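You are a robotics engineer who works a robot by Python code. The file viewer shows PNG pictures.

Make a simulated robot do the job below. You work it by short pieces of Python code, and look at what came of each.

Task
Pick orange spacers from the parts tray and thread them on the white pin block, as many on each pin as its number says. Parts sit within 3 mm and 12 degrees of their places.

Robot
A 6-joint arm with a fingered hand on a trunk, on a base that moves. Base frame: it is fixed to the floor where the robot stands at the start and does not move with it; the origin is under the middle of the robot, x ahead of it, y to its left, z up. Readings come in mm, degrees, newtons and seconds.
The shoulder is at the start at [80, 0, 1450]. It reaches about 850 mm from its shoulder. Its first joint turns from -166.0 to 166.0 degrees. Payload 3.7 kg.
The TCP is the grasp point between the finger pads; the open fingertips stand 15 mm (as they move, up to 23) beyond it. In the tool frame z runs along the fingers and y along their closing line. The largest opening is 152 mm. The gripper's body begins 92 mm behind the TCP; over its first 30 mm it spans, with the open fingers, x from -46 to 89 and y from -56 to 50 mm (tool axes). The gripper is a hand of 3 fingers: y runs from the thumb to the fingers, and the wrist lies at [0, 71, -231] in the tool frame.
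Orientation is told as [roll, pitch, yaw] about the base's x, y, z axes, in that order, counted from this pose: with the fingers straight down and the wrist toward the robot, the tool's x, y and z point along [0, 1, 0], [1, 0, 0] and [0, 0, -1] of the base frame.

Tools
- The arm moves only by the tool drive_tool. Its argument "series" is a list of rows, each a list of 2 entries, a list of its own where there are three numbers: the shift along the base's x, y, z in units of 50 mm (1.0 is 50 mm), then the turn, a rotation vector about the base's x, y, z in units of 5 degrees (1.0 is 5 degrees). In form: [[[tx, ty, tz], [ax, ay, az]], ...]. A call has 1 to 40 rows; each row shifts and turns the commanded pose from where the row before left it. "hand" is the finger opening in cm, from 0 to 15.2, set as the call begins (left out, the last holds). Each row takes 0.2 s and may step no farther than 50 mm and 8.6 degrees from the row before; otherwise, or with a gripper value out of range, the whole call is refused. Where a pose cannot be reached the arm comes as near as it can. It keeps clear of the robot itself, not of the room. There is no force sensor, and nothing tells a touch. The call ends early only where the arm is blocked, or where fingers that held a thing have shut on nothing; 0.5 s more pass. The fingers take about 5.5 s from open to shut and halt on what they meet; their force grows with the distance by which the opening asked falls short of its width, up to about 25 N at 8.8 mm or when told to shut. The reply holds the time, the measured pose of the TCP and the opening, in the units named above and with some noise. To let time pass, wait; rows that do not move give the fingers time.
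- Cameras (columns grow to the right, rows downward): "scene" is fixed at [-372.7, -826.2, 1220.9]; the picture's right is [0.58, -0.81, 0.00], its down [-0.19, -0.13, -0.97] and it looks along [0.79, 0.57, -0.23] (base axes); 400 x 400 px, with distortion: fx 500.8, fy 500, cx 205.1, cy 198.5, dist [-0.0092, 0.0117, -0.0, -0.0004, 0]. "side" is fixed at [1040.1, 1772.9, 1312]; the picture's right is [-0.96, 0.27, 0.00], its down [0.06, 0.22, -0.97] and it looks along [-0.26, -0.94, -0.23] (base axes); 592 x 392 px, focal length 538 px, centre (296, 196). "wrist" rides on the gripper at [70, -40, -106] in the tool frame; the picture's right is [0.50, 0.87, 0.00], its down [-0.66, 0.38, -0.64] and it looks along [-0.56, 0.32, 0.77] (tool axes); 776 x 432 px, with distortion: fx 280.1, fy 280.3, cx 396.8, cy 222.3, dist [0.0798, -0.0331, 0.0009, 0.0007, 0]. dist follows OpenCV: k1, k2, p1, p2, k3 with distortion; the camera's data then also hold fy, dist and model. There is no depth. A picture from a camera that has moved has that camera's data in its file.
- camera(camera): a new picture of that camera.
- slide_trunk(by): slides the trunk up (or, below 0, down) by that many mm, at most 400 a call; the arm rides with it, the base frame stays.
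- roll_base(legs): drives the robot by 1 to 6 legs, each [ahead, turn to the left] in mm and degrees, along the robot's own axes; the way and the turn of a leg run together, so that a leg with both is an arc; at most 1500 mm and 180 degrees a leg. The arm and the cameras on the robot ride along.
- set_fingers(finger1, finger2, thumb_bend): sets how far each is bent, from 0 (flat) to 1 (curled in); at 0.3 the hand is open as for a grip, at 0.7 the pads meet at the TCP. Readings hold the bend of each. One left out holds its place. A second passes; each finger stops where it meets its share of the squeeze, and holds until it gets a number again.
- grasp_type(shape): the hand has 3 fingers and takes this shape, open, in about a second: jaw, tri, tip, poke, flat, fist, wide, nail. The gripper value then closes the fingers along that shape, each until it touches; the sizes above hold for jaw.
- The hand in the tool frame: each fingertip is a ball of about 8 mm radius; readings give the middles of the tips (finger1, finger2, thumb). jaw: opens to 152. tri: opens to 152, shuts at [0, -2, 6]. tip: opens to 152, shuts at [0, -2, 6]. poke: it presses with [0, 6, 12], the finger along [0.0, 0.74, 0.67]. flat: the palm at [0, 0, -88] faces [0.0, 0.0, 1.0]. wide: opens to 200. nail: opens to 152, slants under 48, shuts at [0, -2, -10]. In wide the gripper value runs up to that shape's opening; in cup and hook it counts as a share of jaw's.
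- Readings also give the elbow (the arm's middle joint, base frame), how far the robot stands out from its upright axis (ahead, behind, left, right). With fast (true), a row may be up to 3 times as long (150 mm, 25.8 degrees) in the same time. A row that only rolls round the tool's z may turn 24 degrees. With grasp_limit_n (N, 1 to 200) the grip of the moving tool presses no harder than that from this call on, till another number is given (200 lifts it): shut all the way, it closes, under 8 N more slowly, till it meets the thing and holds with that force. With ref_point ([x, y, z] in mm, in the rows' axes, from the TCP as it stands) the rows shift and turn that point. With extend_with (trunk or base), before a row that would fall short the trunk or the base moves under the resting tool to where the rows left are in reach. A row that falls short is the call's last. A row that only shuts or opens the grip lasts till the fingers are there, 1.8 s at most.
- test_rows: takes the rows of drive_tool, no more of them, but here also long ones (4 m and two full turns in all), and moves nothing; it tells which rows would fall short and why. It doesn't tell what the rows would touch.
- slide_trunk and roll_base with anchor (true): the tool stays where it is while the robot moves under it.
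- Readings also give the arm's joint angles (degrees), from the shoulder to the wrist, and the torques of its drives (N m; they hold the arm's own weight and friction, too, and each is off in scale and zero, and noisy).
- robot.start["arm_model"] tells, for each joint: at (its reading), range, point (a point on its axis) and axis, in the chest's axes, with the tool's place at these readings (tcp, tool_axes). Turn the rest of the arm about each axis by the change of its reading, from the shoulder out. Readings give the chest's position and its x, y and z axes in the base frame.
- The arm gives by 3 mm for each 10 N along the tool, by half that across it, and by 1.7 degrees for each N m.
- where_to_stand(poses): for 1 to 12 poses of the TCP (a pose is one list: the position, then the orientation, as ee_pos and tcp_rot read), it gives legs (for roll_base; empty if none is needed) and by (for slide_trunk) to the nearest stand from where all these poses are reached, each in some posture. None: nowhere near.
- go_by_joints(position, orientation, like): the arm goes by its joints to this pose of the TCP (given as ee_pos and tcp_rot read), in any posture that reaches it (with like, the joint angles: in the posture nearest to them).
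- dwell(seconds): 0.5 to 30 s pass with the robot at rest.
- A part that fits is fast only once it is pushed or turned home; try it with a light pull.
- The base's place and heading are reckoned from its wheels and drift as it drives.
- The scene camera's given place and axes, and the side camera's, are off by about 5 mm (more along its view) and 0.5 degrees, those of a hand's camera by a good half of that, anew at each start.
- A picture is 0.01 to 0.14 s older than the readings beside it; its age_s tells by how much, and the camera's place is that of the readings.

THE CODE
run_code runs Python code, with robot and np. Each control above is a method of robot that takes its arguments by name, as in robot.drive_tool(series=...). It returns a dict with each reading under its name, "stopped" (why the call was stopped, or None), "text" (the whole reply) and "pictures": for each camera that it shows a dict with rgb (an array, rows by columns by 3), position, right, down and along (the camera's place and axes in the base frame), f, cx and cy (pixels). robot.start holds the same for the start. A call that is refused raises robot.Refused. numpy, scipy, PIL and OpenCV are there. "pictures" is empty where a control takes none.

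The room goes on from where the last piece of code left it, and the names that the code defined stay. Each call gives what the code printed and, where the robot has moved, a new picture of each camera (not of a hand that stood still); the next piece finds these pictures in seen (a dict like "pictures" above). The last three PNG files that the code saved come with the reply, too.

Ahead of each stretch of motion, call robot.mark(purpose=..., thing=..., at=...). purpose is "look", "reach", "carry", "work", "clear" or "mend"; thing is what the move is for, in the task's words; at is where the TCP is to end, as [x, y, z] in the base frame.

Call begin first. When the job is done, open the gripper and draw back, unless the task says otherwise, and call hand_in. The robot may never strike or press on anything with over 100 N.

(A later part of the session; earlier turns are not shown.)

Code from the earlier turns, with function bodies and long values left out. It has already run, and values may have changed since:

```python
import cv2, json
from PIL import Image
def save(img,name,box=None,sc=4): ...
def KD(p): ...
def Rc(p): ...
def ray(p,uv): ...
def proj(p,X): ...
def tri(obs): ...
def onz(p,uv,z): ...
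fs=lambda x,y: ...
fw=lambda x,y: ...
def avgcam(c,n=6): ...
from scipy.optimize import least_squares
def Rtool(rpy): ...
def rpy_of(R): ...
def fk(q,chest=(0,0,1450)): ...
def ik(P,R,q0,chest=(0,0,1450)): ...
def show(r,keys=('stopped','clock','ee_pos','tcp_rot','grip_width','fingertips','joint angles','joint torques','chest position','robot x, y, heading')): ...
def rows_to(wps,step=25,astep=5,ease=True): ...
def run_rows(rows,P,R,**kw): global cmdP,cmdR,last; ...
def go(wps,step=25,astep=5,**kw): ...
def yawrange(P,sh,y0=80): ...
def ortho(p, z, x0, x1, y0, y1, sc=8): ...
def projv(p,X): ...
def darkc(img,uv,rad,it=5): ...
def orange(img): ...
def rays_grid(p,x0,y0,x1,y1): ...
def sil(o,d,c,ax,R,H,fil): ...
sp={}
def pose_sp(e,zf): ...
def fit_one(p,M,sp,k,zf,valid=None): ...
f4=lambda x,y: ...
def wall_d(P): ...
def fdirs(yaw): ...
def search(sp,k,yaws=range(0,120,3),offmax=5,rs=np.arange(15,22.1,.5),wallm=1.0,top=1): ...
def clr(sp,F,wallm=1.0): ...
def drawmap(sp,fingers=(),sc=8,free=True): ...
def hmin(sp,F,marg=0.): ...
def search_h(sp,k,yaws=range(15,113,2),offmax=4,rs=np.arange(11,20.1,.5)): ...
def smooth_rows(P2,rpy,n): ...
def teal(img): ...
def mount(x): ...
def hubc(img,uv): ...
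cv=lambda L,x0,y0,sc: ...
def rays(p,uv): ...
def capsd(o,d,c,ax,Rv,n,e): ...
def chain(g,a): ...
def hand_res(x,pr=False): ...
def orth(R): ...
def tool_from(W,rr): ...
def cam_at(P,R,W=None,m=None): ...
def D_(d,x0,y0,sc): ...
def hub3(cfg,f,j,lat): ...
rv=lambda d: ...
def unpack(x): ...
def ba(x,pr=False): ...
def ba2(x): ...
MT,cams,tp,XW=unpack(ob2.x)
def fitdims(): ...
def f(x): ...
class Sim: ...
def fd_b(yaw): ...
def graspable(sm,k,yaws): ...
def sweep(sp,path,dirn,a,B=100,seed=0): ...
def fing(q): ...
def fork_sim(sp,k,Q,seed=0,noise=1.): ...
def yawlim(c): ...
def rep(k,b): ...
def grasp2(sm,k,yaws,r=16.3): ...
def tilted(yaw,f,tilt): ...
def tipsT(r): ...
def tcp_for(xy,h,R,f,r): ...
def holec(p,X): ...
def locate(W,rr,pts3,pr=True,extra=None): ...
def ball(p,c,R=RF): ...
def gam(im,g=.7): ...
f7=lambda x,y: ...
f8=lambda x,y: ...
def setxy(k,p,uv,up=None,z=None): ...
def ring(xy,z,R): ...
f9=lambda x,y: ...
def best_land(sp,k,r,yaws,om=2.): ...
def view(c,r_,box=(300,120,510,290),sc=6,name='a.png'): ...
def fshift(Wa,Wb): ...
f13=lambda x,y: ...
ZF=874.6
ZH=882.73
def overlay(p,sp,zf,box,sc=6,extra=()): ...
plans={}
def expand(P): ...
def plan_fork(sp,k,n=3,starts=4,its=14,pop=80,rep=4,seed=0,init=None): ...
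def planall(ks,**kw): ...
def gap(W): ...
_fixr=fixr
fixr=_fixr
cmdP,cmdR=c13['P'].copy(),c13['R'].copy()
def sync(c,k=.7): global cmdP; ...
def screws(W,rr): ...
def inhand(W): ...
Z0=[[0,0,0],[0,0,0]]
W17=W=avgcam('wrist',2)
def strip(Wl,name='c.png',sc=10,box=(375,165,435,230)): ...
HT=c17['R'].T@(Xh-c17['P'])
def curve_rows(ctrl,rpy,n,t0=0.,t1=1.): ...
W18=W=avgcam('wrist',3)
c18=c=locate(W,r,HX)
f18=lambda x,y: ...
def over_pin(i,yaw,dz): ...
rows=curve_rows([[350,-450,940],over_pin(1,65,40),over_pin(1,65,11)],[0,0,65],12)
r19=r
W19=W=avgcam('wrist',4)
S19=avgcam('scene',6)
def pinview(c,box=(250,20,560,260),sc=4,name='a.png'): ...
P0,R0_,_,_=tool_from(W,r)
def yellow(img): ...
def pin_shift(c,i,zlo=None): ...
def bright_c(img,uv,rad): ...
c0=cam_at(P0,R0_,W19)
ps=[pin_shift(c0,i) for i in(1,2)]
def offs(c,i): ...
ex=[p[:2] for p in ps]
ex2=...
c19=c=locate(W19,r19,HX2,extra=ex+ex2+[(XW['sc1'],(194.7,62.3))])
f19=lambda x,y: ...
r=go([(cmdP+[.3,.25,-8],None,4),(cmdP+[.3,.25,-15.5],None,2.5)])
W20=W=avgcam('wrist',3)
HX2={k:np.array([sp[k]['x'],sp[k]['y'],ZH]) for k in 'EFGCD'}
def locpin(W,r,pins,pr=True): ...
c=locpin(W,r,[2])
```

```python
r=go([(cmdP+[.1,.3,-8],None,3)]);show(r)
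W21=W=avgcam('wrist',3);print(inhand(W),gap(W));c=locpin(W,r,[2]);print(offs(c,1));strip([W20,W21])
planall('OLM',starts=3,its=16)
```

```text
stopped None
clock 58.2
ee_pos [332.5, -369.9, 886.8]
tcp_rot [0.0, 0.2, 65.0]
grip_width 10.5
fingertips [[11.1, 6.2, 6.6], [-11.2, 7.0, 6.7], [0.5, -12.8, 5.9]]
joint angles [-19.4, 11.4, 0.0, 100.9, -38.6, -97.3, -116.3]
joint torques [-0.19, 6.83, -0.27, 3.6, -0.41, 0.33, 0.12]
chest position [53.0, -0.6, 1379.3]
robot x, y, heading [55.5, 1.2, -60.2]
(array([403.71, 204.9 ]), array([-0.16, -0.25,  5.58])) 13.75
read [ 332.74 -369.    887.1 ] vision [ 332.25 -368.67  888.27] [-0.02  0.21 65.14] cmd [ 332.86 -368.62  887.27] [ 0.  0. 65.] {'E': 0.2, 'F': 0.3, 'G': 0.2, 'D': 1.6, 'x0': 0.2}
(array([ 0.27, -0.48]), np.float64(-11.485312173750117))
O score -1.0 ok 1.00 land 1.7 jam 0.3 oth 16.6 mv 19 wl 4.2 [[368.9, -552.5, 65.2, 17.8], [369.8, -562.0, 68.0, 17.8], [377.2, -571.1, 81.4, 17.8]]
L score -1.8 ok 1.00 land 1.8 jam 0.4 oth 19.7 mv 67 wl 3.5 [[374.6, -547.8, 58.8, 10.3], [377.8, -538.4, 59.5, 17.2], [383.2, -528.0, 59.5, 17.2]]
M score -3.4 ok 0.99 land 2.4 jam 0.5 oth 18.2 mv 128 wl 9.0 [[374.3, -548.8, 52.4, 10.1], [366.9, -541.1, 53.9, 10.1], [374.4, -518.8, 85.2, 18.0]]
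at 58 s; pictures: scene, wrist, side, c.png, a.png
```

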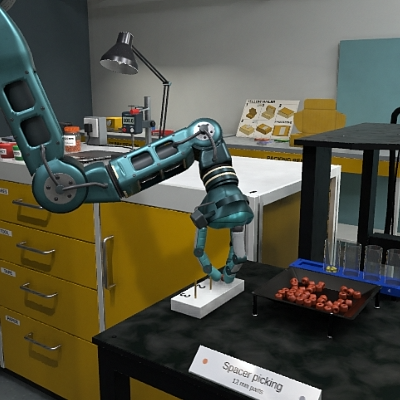

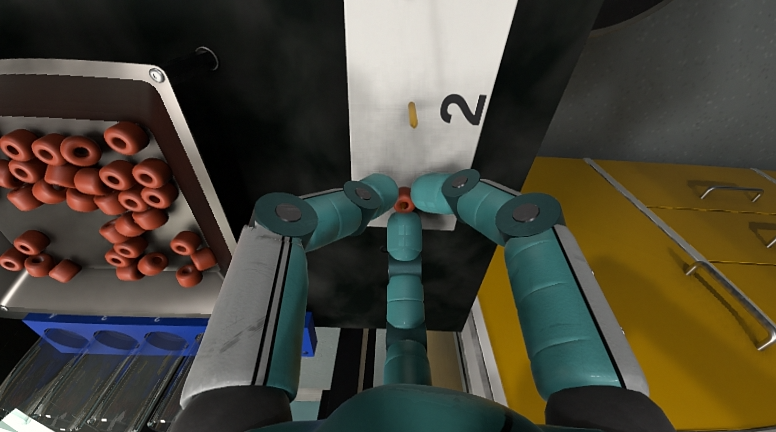

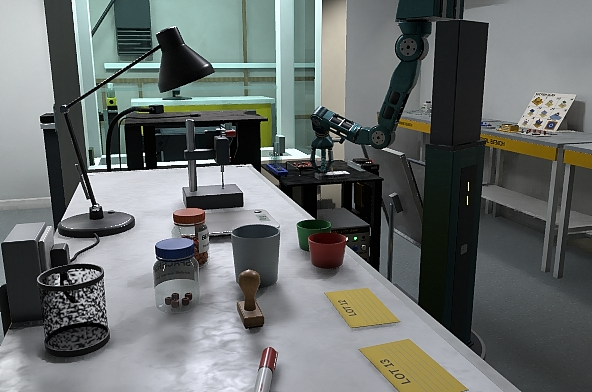

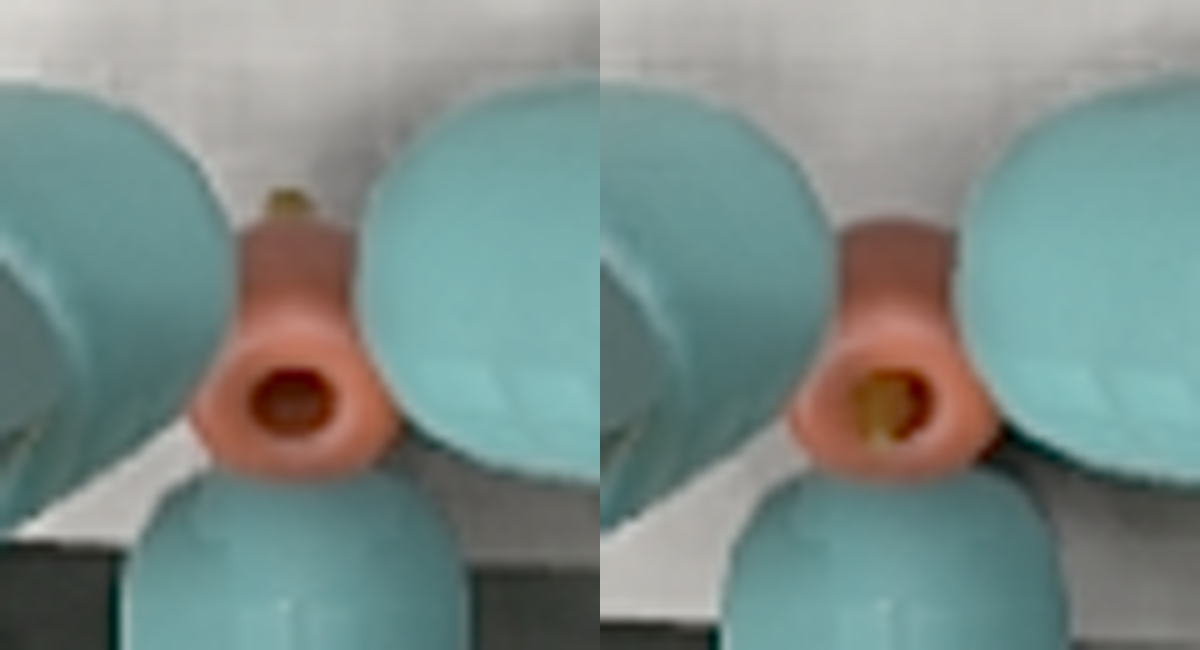

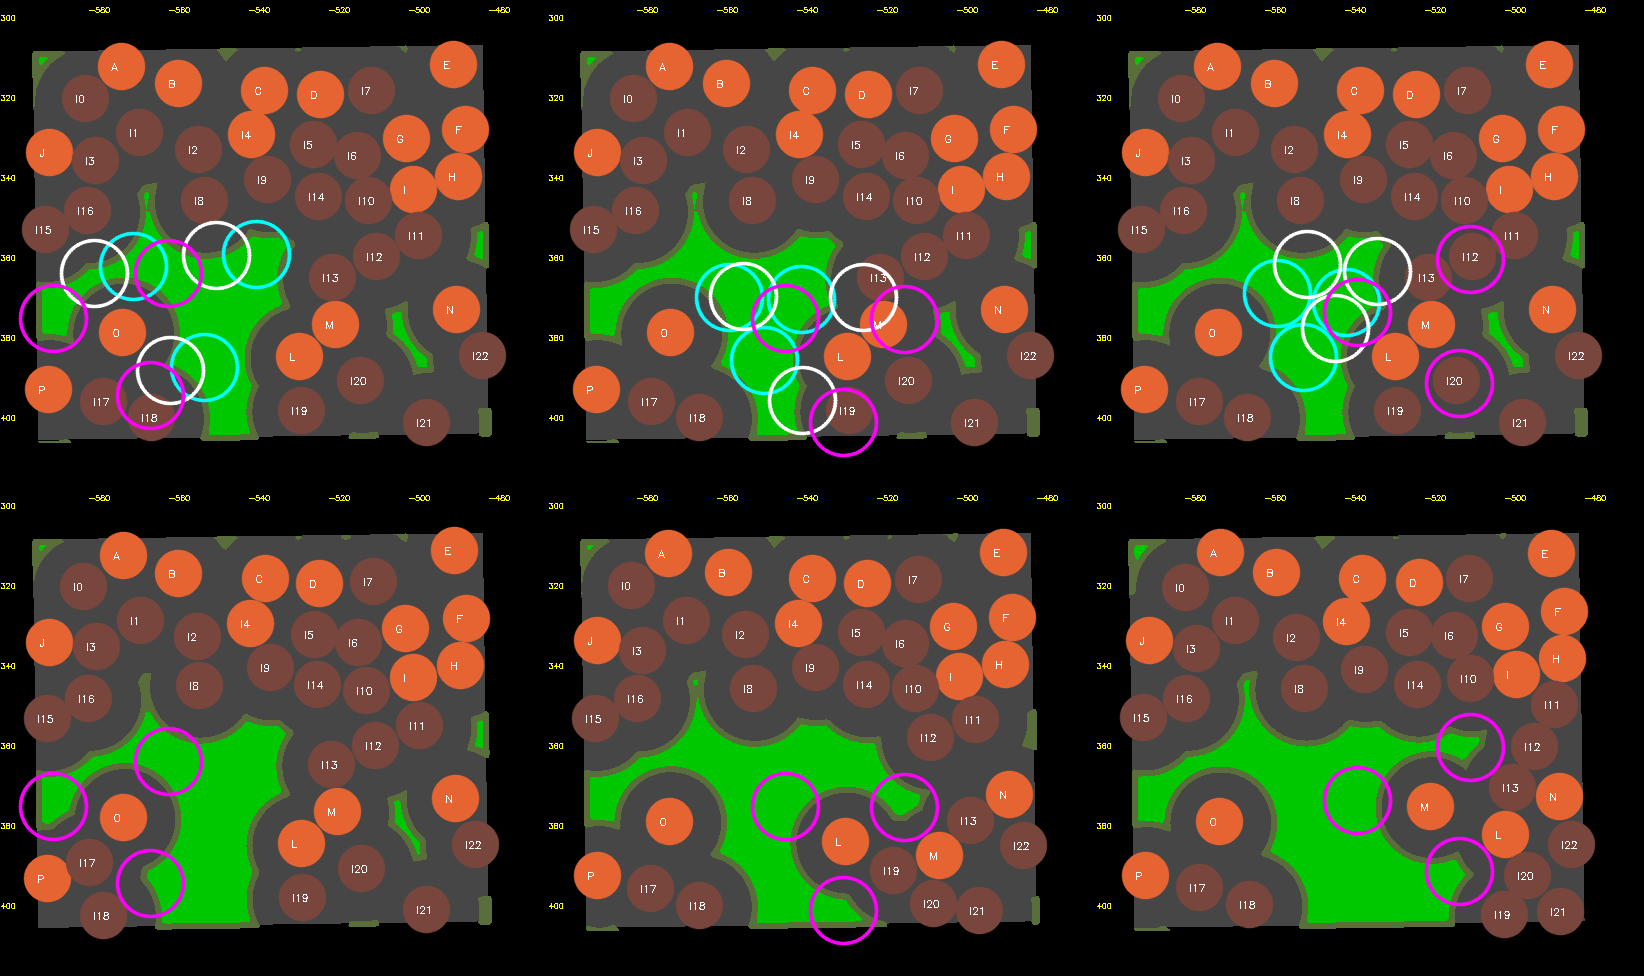

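```python
planall('O',n=2,init=[[[369,-555,70,17.5],[377.5,-571,80,17.5]],[[374,-565,95,17],[378,-571,95,17]],[[372,-560,80,17.5],[378,-571,90,17.5]]],its=18)
Q=plans['O'][1];w=round(2*(Q[0,3]-8)/10,2)
def release(w,up=18):
    robot.mark(purpose='clear',thing='orange spacer on its pin',at=(cmdP+[0,0,up]).tolist())
    rows=[Z0,Z0]+[[[0,0,d*up/50],[0,0,0]] for d in(.2,.35,.45)]
    return run_rows(rows,cmdP+[0,0,up],cmdR,hand=w)
r=release(max(w,1.7));show(r)
W=avgcam('wrist',2);strip([W],box=(365,145,445,230))
```

```text
O score -1.1 ok 1.00 land 2.2 jam 0.4 oth 16.2 mv 25 wl 3.7 [[367.8, -553.8, 64.6, 15.1], [377.1, -570.6, 72.9, 19.6]]
stopped None
clock 60.2
ee_pos [333.0, -368.7, 905.6]
tcp_rot [-0.1, 0.2, 65.0]
grip_width 19.3
fingertips [[15.9, 8.6, 6.0], [-15.3, 8.1, 6.0], [0.4, -16.7, 6.0]]
joint angles [-19.4, 12.3, 0.0, 103.7, -39.0, -100.0, -118.5]
joint torques [-0.1, 8.72, -0.11, 4.13, -0.5, 0.19, -0.01]
chest position [53.0, -0.7, 1379.3]
robot x, y, heading [55.5, 1.2, -60.2]
at 60 s; pictures: scene, wrist, side, a.png, c.png
```

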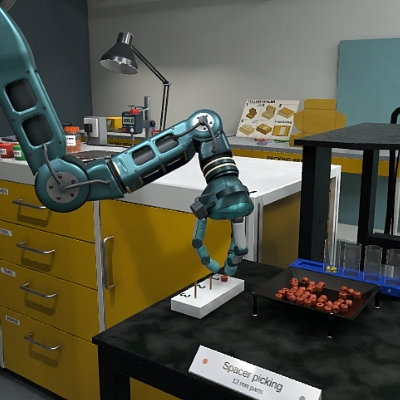

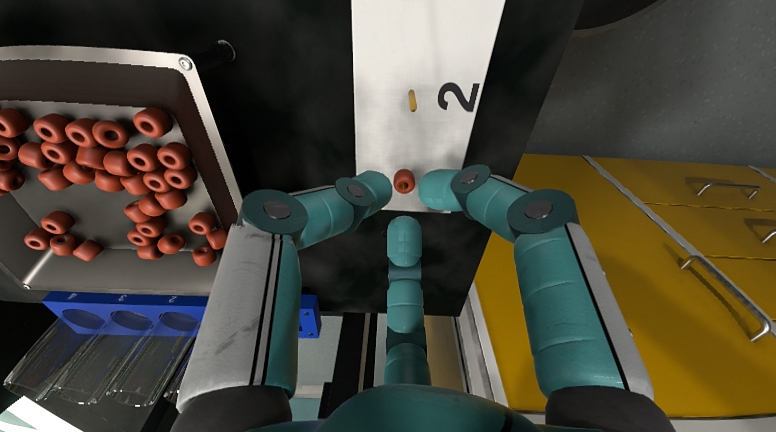

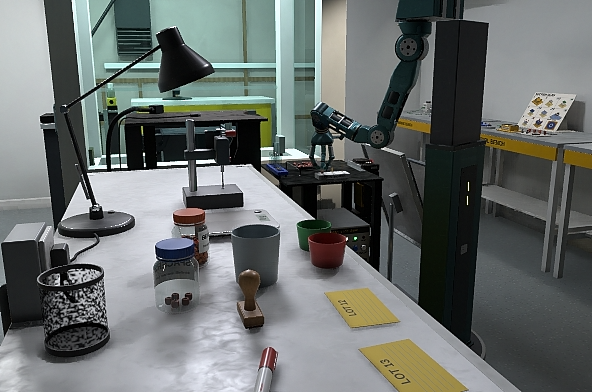

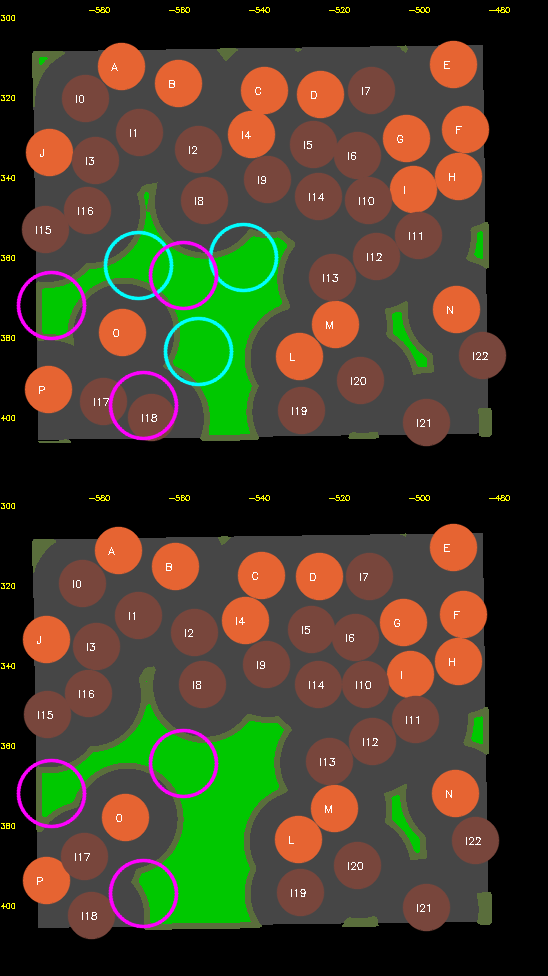

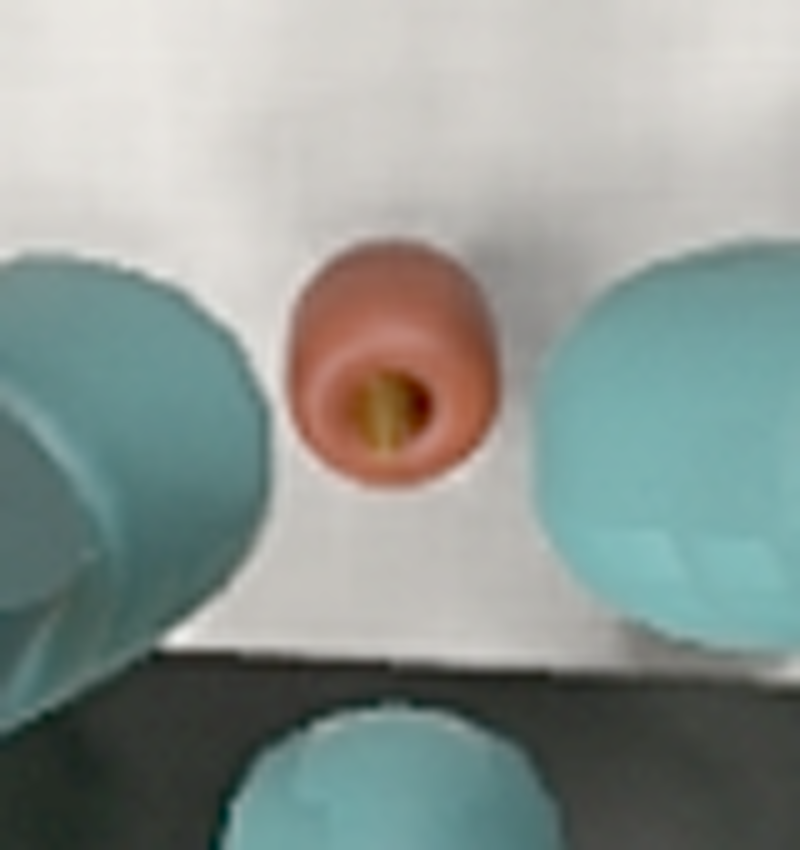

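```python
print(gap(W))
def plan_r(ks,r0,r1=None,**kw):
    global fixr
    def fx(P):
        P=_fixr(P)
        if r1 is not None: P[:,1:,3]=r1
        if r0 is not None: P[:,0,3]=r0
        return P
    fixr=fx
    try: planall(ks,**kw)
    finally: fixr=_fixr
plan_r('O',17.2,17.2,init=[[[368.9,-552.5,65.2,17.8],[369.8,-562,68,17.8],[377.2,-571.1,81.4,17.8]],[[370,-558,68,17.8],[373,-565,72,17.8],[377.5,-571.1,78,17.8]]],its=18,pop=100)
Q=plans['O'][1];ZT=889.7;ZS=891.2
robot.mark(purpose='reach',thing='orange spacer',at=[Q[-1,0],Q[-1,1],ZT])
def to_tray(q,**kw):
    rows=curve_rows([cmdP+[0,-5,35],[q[0],q[1],945],[q[0],q[1],ZT+15]],[0,0,q[2]],12)
    t=robot.test_rows(series=rows[0])['text'];assert 'every row' in t,t
    return run_rows(*rows,**kw)
r=to_tray(Q[0]);show(r)
HX={k:np.array([sp[k]['x'],sp[k]['y'],ZH]) for k in 'ABCDEFGH'};HX['J']=XW['J']
W=avgcam('wrist',3);c=locate(W,r,HX);view(c,17.2,(280,50,560,260),5,'b.png')
```

```text
26.25
O score -1.0 ok 1.00 land 2.1 jam 0.3 oth 17.2 mv 19 wl 4.0 [[368.9, -552.3, 64.9, 17.2], [368.2, -560.9, 68.5, 17.2], [377.0, -571.8, 85.0, 17.2]]
stopped None
clock 63.2
ee_pos [368.1, -552.6, 904.0]
tcp_rot [0.1, 0.1, 65.0]
grip_width 19.4
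fingertips [[15.9, 8.6, 6.0], [-15.3, 8.1, 6.0], [0.4, -16.7, 6.0]]
joint angles [-6.5, 41.9, 0.0, 52.7, -35.6, -75.7, -115.7]
joint torques [0.2, 14.53, -0.33, 4.77, -0.46, 0.14, 0.01]
chest position [53.0, -0.6, 1379.3]
robot x, y, heading [55.5, 1.2, -60.2]
read [ 367.85 -552.58  903.69] vision [ 368.7  -552.74  904.33] [ 0.1   0.15 65.03] cmd [ 368.93 -552.33  904.7 ] [ 0.    0.   64.92] {'A': 0.1, 'B': 0.2, 'C': 0.2, 'D': 0.5, 'E': 0.2, 'F': 0.4, 'G': 0.0, 'H': 0.2, 'J': 0.2}
tips [[358.8, -538.7], [385.8, -551.2], [361.4, -568.3]] [15.28 15.23 15.32]
at 63 s; pictures: scene, wrist, side, a.png, b.png
```

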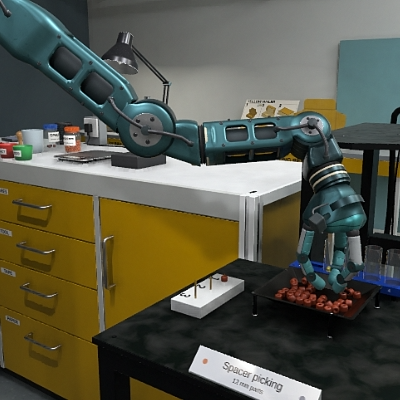

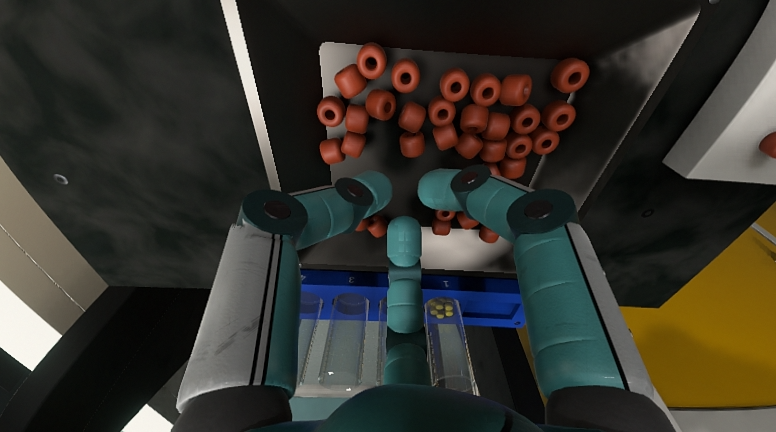

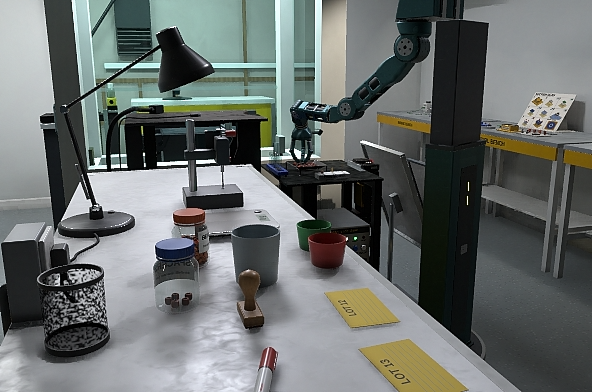

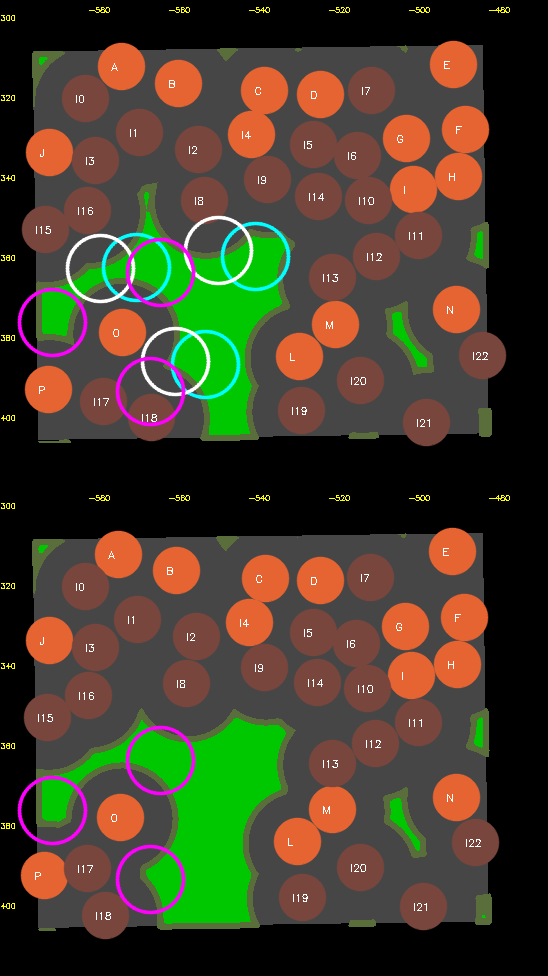

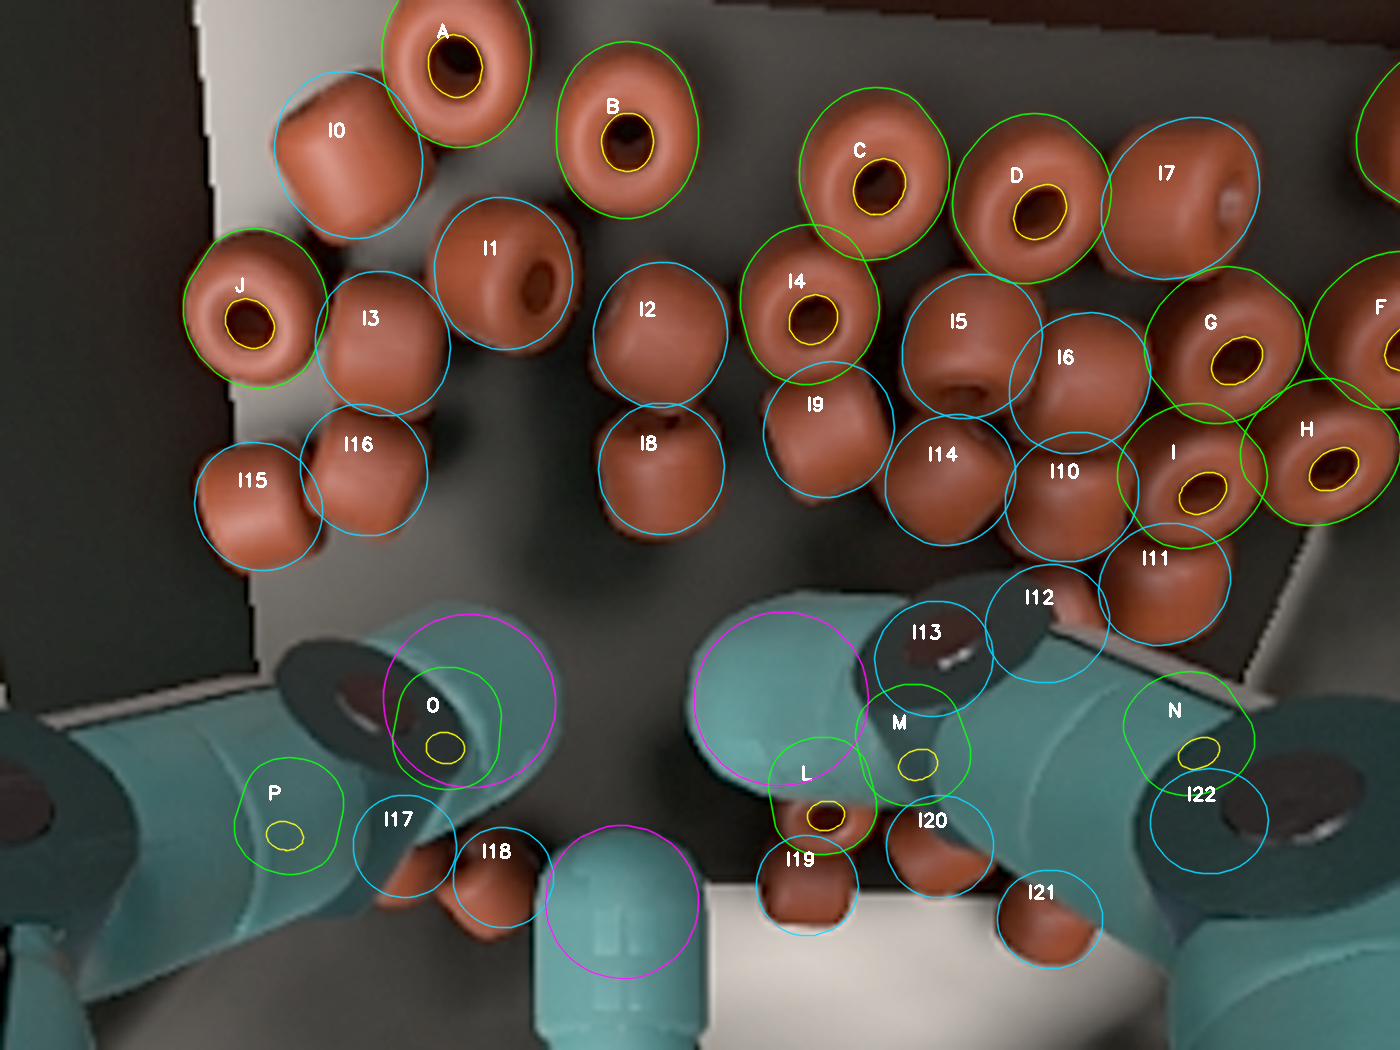

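```python
E=np.array([onz(cams['W4'],f4(*uv),875)[:2] for uv in((140,100),(112,740),(200,66),(1080,316),(1130,460),(975,820),(400,937),(720,1000))])
def f_(x):
    q=E-x[:2];u=q@[np.cos(x[2]),np.sin(x[2])];v=q@[-np.sin(x[2]),np.cos(x[2])];return np.r_[v[:2]+x[4],u[2:4]+x[3],v[4:6]-x[4],u[6:]-x[3]]
x=least_squares(f_,[355,-537,.02,48,56]).x;TC,TA,TH=x[:2],x[2],x[3:];print(TC,TH)
sync(c)
Q=np.array([[368.9,-553,65],[369.3,-561,68.5],[377.6,-571.2,83]])
wps=[([*Q[0,:2],ZS],[0,0,Q[0,2]],4.5),([*Q[1,:2],ZS],[0,0,Q[1,2]],3.5),([*Q[2,:2],ZS-.7],[0,0,Q[2,2]],2.8)]
print(robot.test_rows(series=rows_to(wps)[0])['text'])
r=go(wps);show(r)
W=avgcam('wrist',3);c=locate(W,r,HX);uv=inhand(W)[0];setxy('O',c,uv);print(uv,sp['O']);view(c,17.2,(310,110,510,280),6)
save(gam(avgcam('scene',4)['rgb']),'b.png',(260,245,400,325),10)
```

```text
[ 354.71 -537.15] [48.14 55.78]
every row is in reach
fingertips at the last pose, as now bent (base frame): [[364.0, -561.0, 885.0], [393.0, -563.0, 885.0], [375.0, -586.0, 885.0]]
stopped None
clock 65.8
ee_pos [377.7, -569.4, 892.0]
tcp_rot [0.3, 0.0, 82.6]
grip_width 17.2
fingertips [[15.9, 8.6, 6.0], [-15.3, 8.1, 6.0], [-0.6, -16.4, 6.9]]
joint angles [-4.8, 43.2, 0.0, 47.3, -29.3, -62.0, -130.9]
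joint torques [0.06, 14.74, -0.1, 4.46, -0.37, 0.42, 0.08]
chest position [53.0, -0.6, 1379.3]
robot x, y, heading [55.5, 1.2, -60.2]
read [ 377.24 -569.68  891.58] vision [ 377.44 -570.38  891.09] [ 0.26  0.13 82.6 ] cmd [ 377.6 -571.2  890.5] [ 0.  0. 83.] {'A': 0.6, 'B': 0.3, 'C': 0.1, 'D': 0.5, 'E': 0.3, 'F': 0.3, 'G': 0.1, 'H': 0.2, 'J': 0.2}
[401.85 203.43] {'x': np.float64(378.8654216178367), 'y': np.float64(-571.045335672225), 'up': True, 'th': 0}
tips [[363.7, -559.9], [393.3, -563.8], [375.2, -587.4]] [2.09 1.95 2.08]
at 66 s; pictures: scene, wrist, side, a.png, b.png
```

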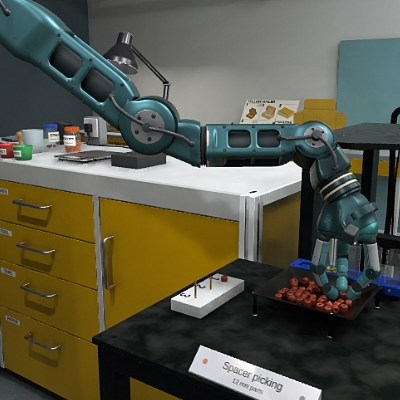

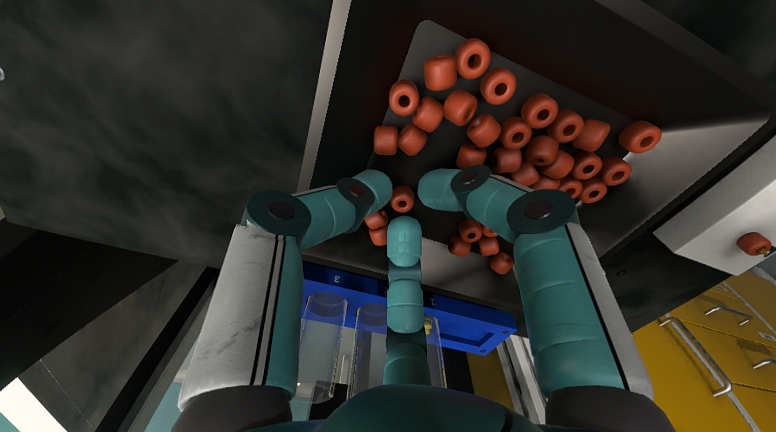

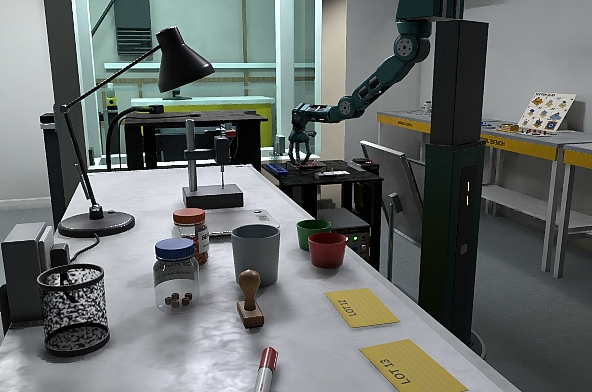

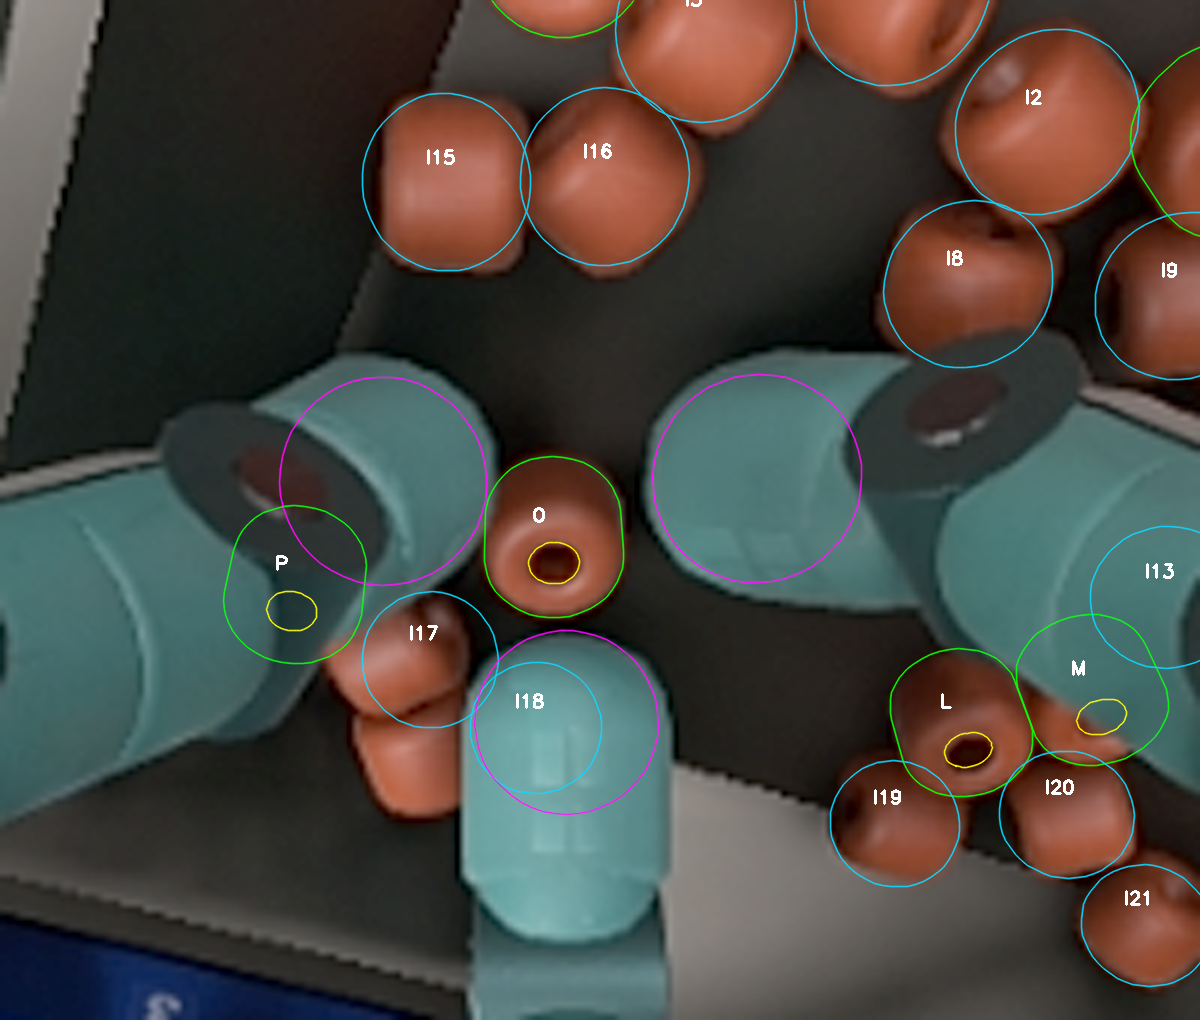

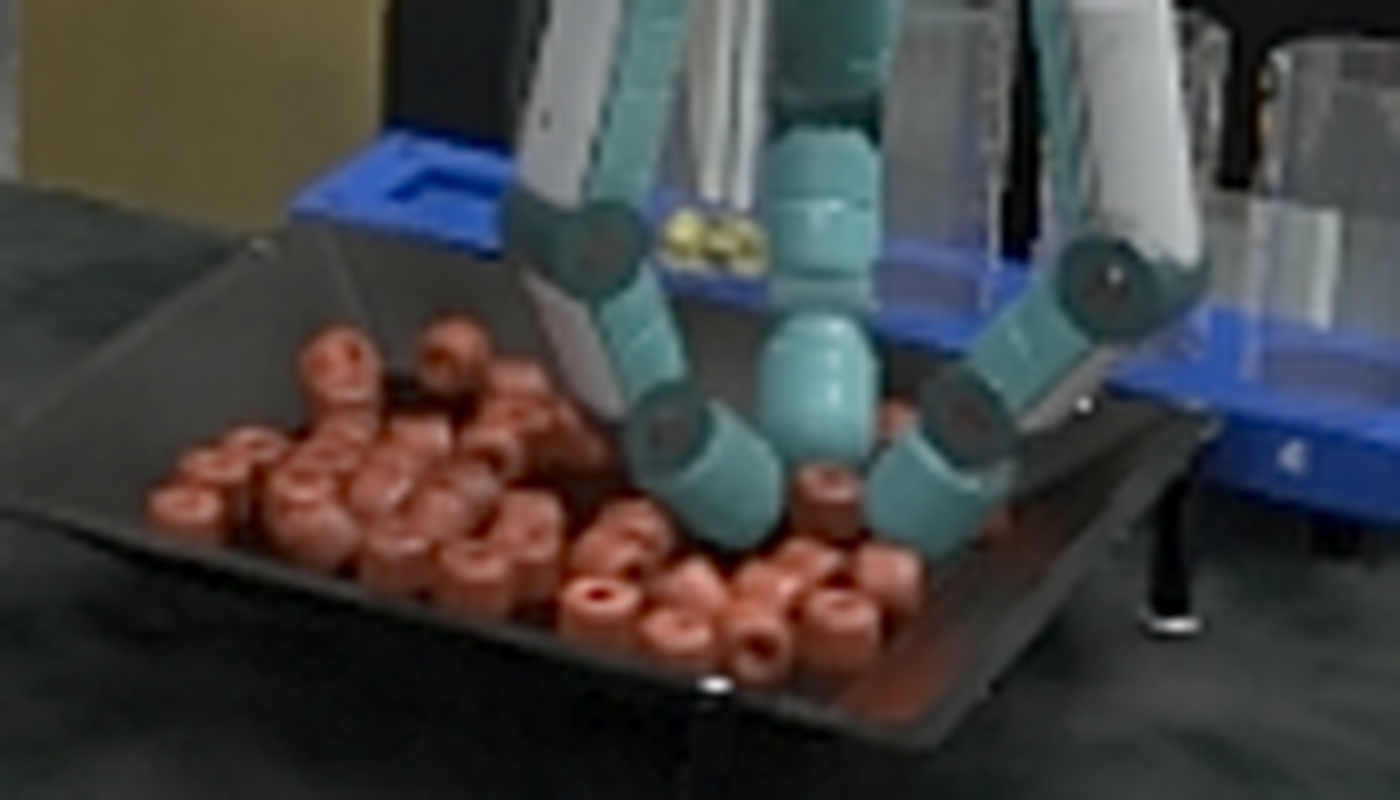

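```python
def grab(c,k,dxy=None):
    global HT,Wg,cg
    d=np.array([sp[k]['x'],sp[k]['y']])-(c['P']+c['R']@HT0)[:2] if dxy is None else np.array(dxy)
    dz=889.4-(.5*c['P'][2]+.5*cmdP[2])
    r=go([(cmdP+np.r_[d,dz],None,3)])
    r=run_rows([Z0,Z0,Z0],cmdP,cmdR,hand=0,grasp_limit_n=1);show(r,('stopped','clock','grip_width','fingertips','joint torques'))
    Wg=avgcam('wrist',2);cg=locate(Wg,r,HX);uv=inhand(Wg)[0];HT=cg['R'].T@(onz(cg,uv,ZH)-cg['P']);print(uv,'HT',HT,'gap',gap(Wg));return r
HT0=HT.copy()
r=grab(c,'O',[.5,.6])
strip([W17,Wg])
```

```text
stopped None
clock 68.2
grip_width 7.5
fingertips [[10.6, 6.2, 6.6], [-11.6, 6.9, 7.5], [0.0, -11.9, 5.9]]
joint torques [0.27, 13.81, -0.04, 4.04, -0.34, 0.34, 0.05]
read [ 377.93 -569.33  888.91] vision [ 378.24 -569.56  890.02] [ 0.29  0.11 83.09] cmd [ 378.1 -570.6  889.1] [ 0.  0. 83.] {'A': 0.4, 'B': 0.3, 'C': 0.0, 'D': 0.5, 'E': 0.3, 'F': 0.3, 'G': 0.1, 'H': 0.3, 'J': 0.4}
[405.71 205.11] HT [-0.84  1.37  7.29] gap 11.375
at 68 s; pictures: scene, wrist, side, c.png
```

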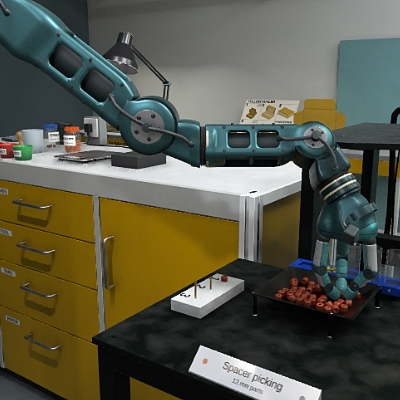

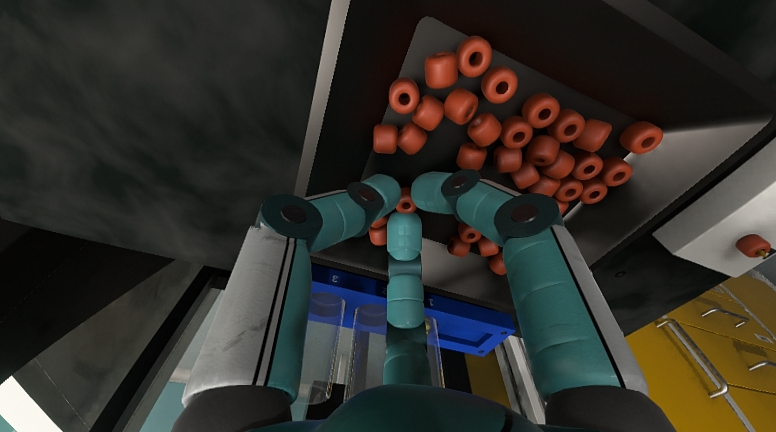

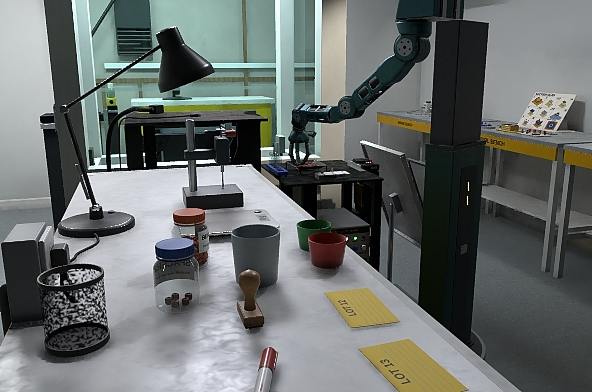

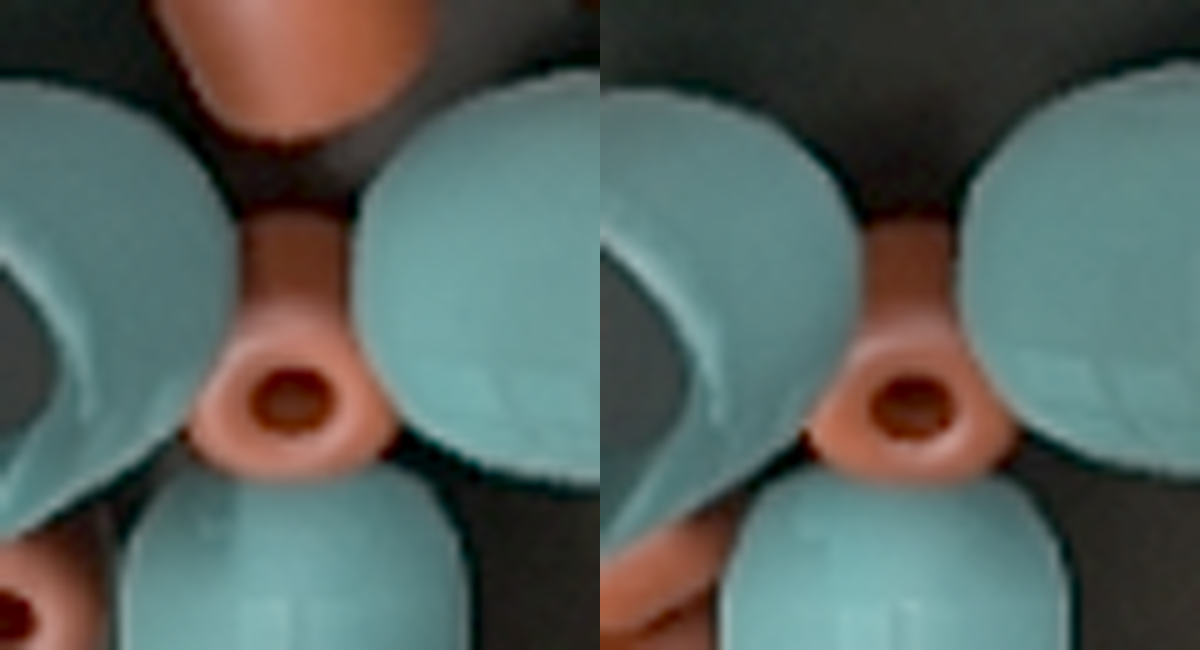

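```python
robot.mark(purpose='carry',thing='orange spacer',at=over_pin(2,65,-11).tolist())
r=go([(cmdP+[0,.8,5],None)],step=2.5);show(r)
W=avgcam('wrist',2);c=locate(W,r,HX);print(inhand(W),gap(W));strip([Wg,W])
```

```text
stopped None
clock 69.1
ee_pos [378.0, -569.0, 893.8]
tcp_rot [0.3, 0.1, 83.1]
grip_width 7.5
fingertips [[10.6, 6.2, 6.6], [-11.6, 6.9, 7.5], [0.0, -11.9, 5.9]]
joint angles [-4.8, 43.0, 0.0, 48.4, -28.9, -62.5, -131.8]
joint torques [-0.08, 14.72, -0.03, 4.6, -0.36, 0.29, 0.05]
chest position [52.9, -0.6, 1379.3]
robot x, y, heading [55.5, 1.2, -60.3]
read [ 378.16 -569.62  894.19] vision [ 378.08 -569.68  893.89] [ 0.27  0.14 83.11] cmd [ 378.1 -569.8  894.1] [ 0.  0. 83.] {'A': 0.6, 'B': 0.2, 'C': 0.1, 'D': 0.3, 'E': 0.2, 'F': 0.3, 'G': 0.0, 'H': 0.2, 'J': 0.2}
(array([405.69, 205.07]), array([0.37, 0.58, 5.37])) 11.375
at 69 s; pictures: scene, wrist, side, c.png
```

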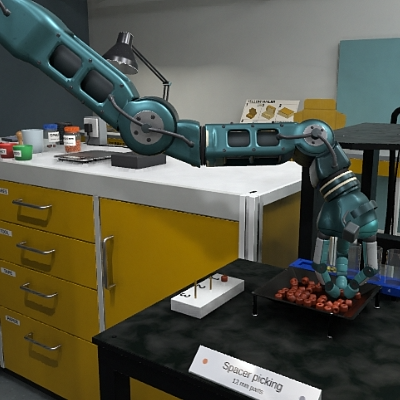

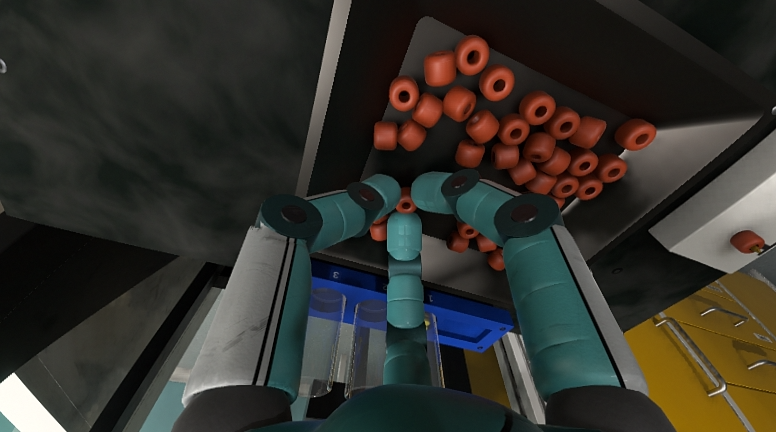

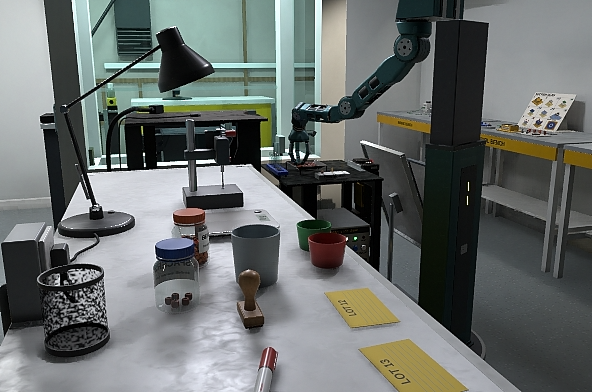

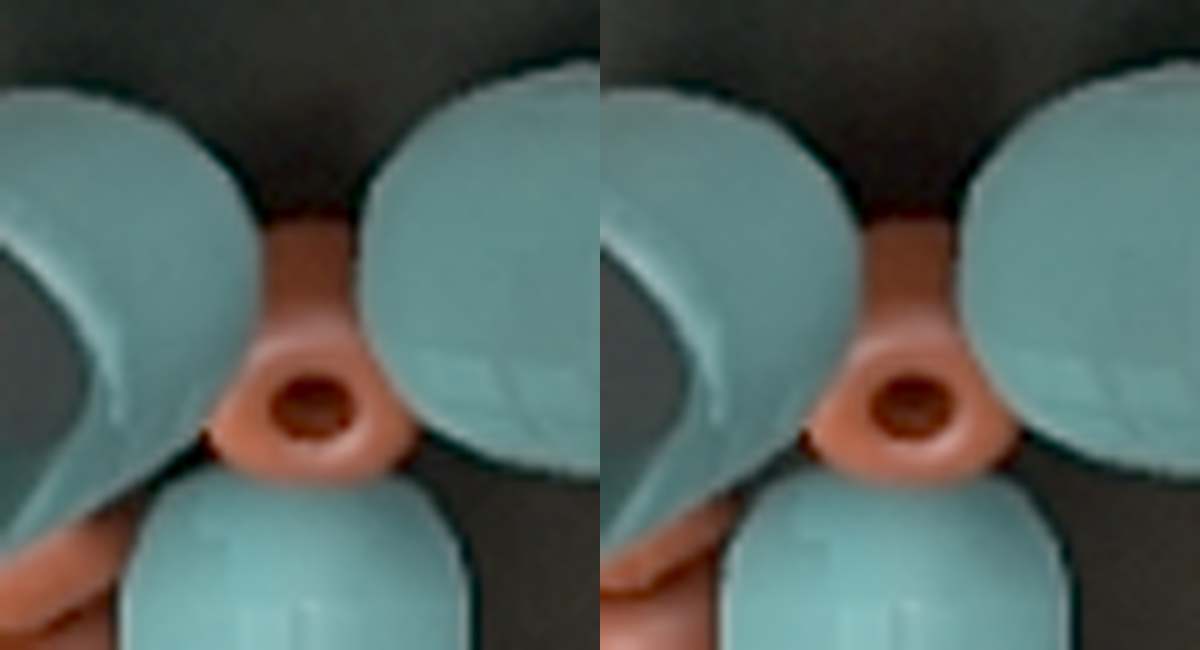

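```python
del sp['O']
def to_pin(i,yaw=65):
    rows=curve_rows([cmdP+[0,0,60],over_pin(i,yaw,55),over_pin(i,yaw,11.5)],[0,0,yaw],16,.1,.9)
    t=robot.test_rows(series=rows[0])['text'];assert 'every row' in t,t
    return run_rows(*rows)
r=to_pin(2);show(r)
W22=W=avgcam('wrist',4);print(inhand(W),gap(W));c22=c=locpin(W,r,[2,3]);print(offs(c,2));pinview(c,name='b.png');strip([Wg,W],box=(375,155,435,230))
Image.fromarray(gam(overlay(c,sp,ZF,(0,110,280,330),5))).save('a.png')
```

```text
stopped None
clock 72.6
ee_pos [286.4, -369.9, 921.7]
tcp_rot [0.0, 0.1, 64.8]
grip_width 7.5
fingertips [[10.6, 6.2, 6.6], [-11.6, 6.9, 7.5], [0.0, -11.9, 5.9]]
joint angles [-13.9, 8.1, 0.0, 113.2, -37.7, -101.5, -125.6]
joint torques [0.25, 7.08, -0.04, 3.95, -0.37, 0.38, 0.05]
chest position [52.9, -0.6, 1379.3]
robot x, y, heading [55.5, 1.2, -60.2]
(array([405.44, 205.29]), array([0.3 , 0.47, 5.2 ])) 11.625
read [ 286.46 -369.49  921.53] vision [ 286.43 -369.66  921.56] [-0.08  0.05 64.99] cmd [ 286.96 -370.82  921.54] [ 0.  0. 65.] {'E': 0.2, 'F': 0.2, 'G': 0.2, 'C': 0.0, 'D': 0.4, 'x0': 0.1, 'x1': 0.3}
(array([ 0.56, -1.16]), np.float64(11.236162623875657))
at 73 s; pictures: scene, wrist, side, b.png, c.png, a.png
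```

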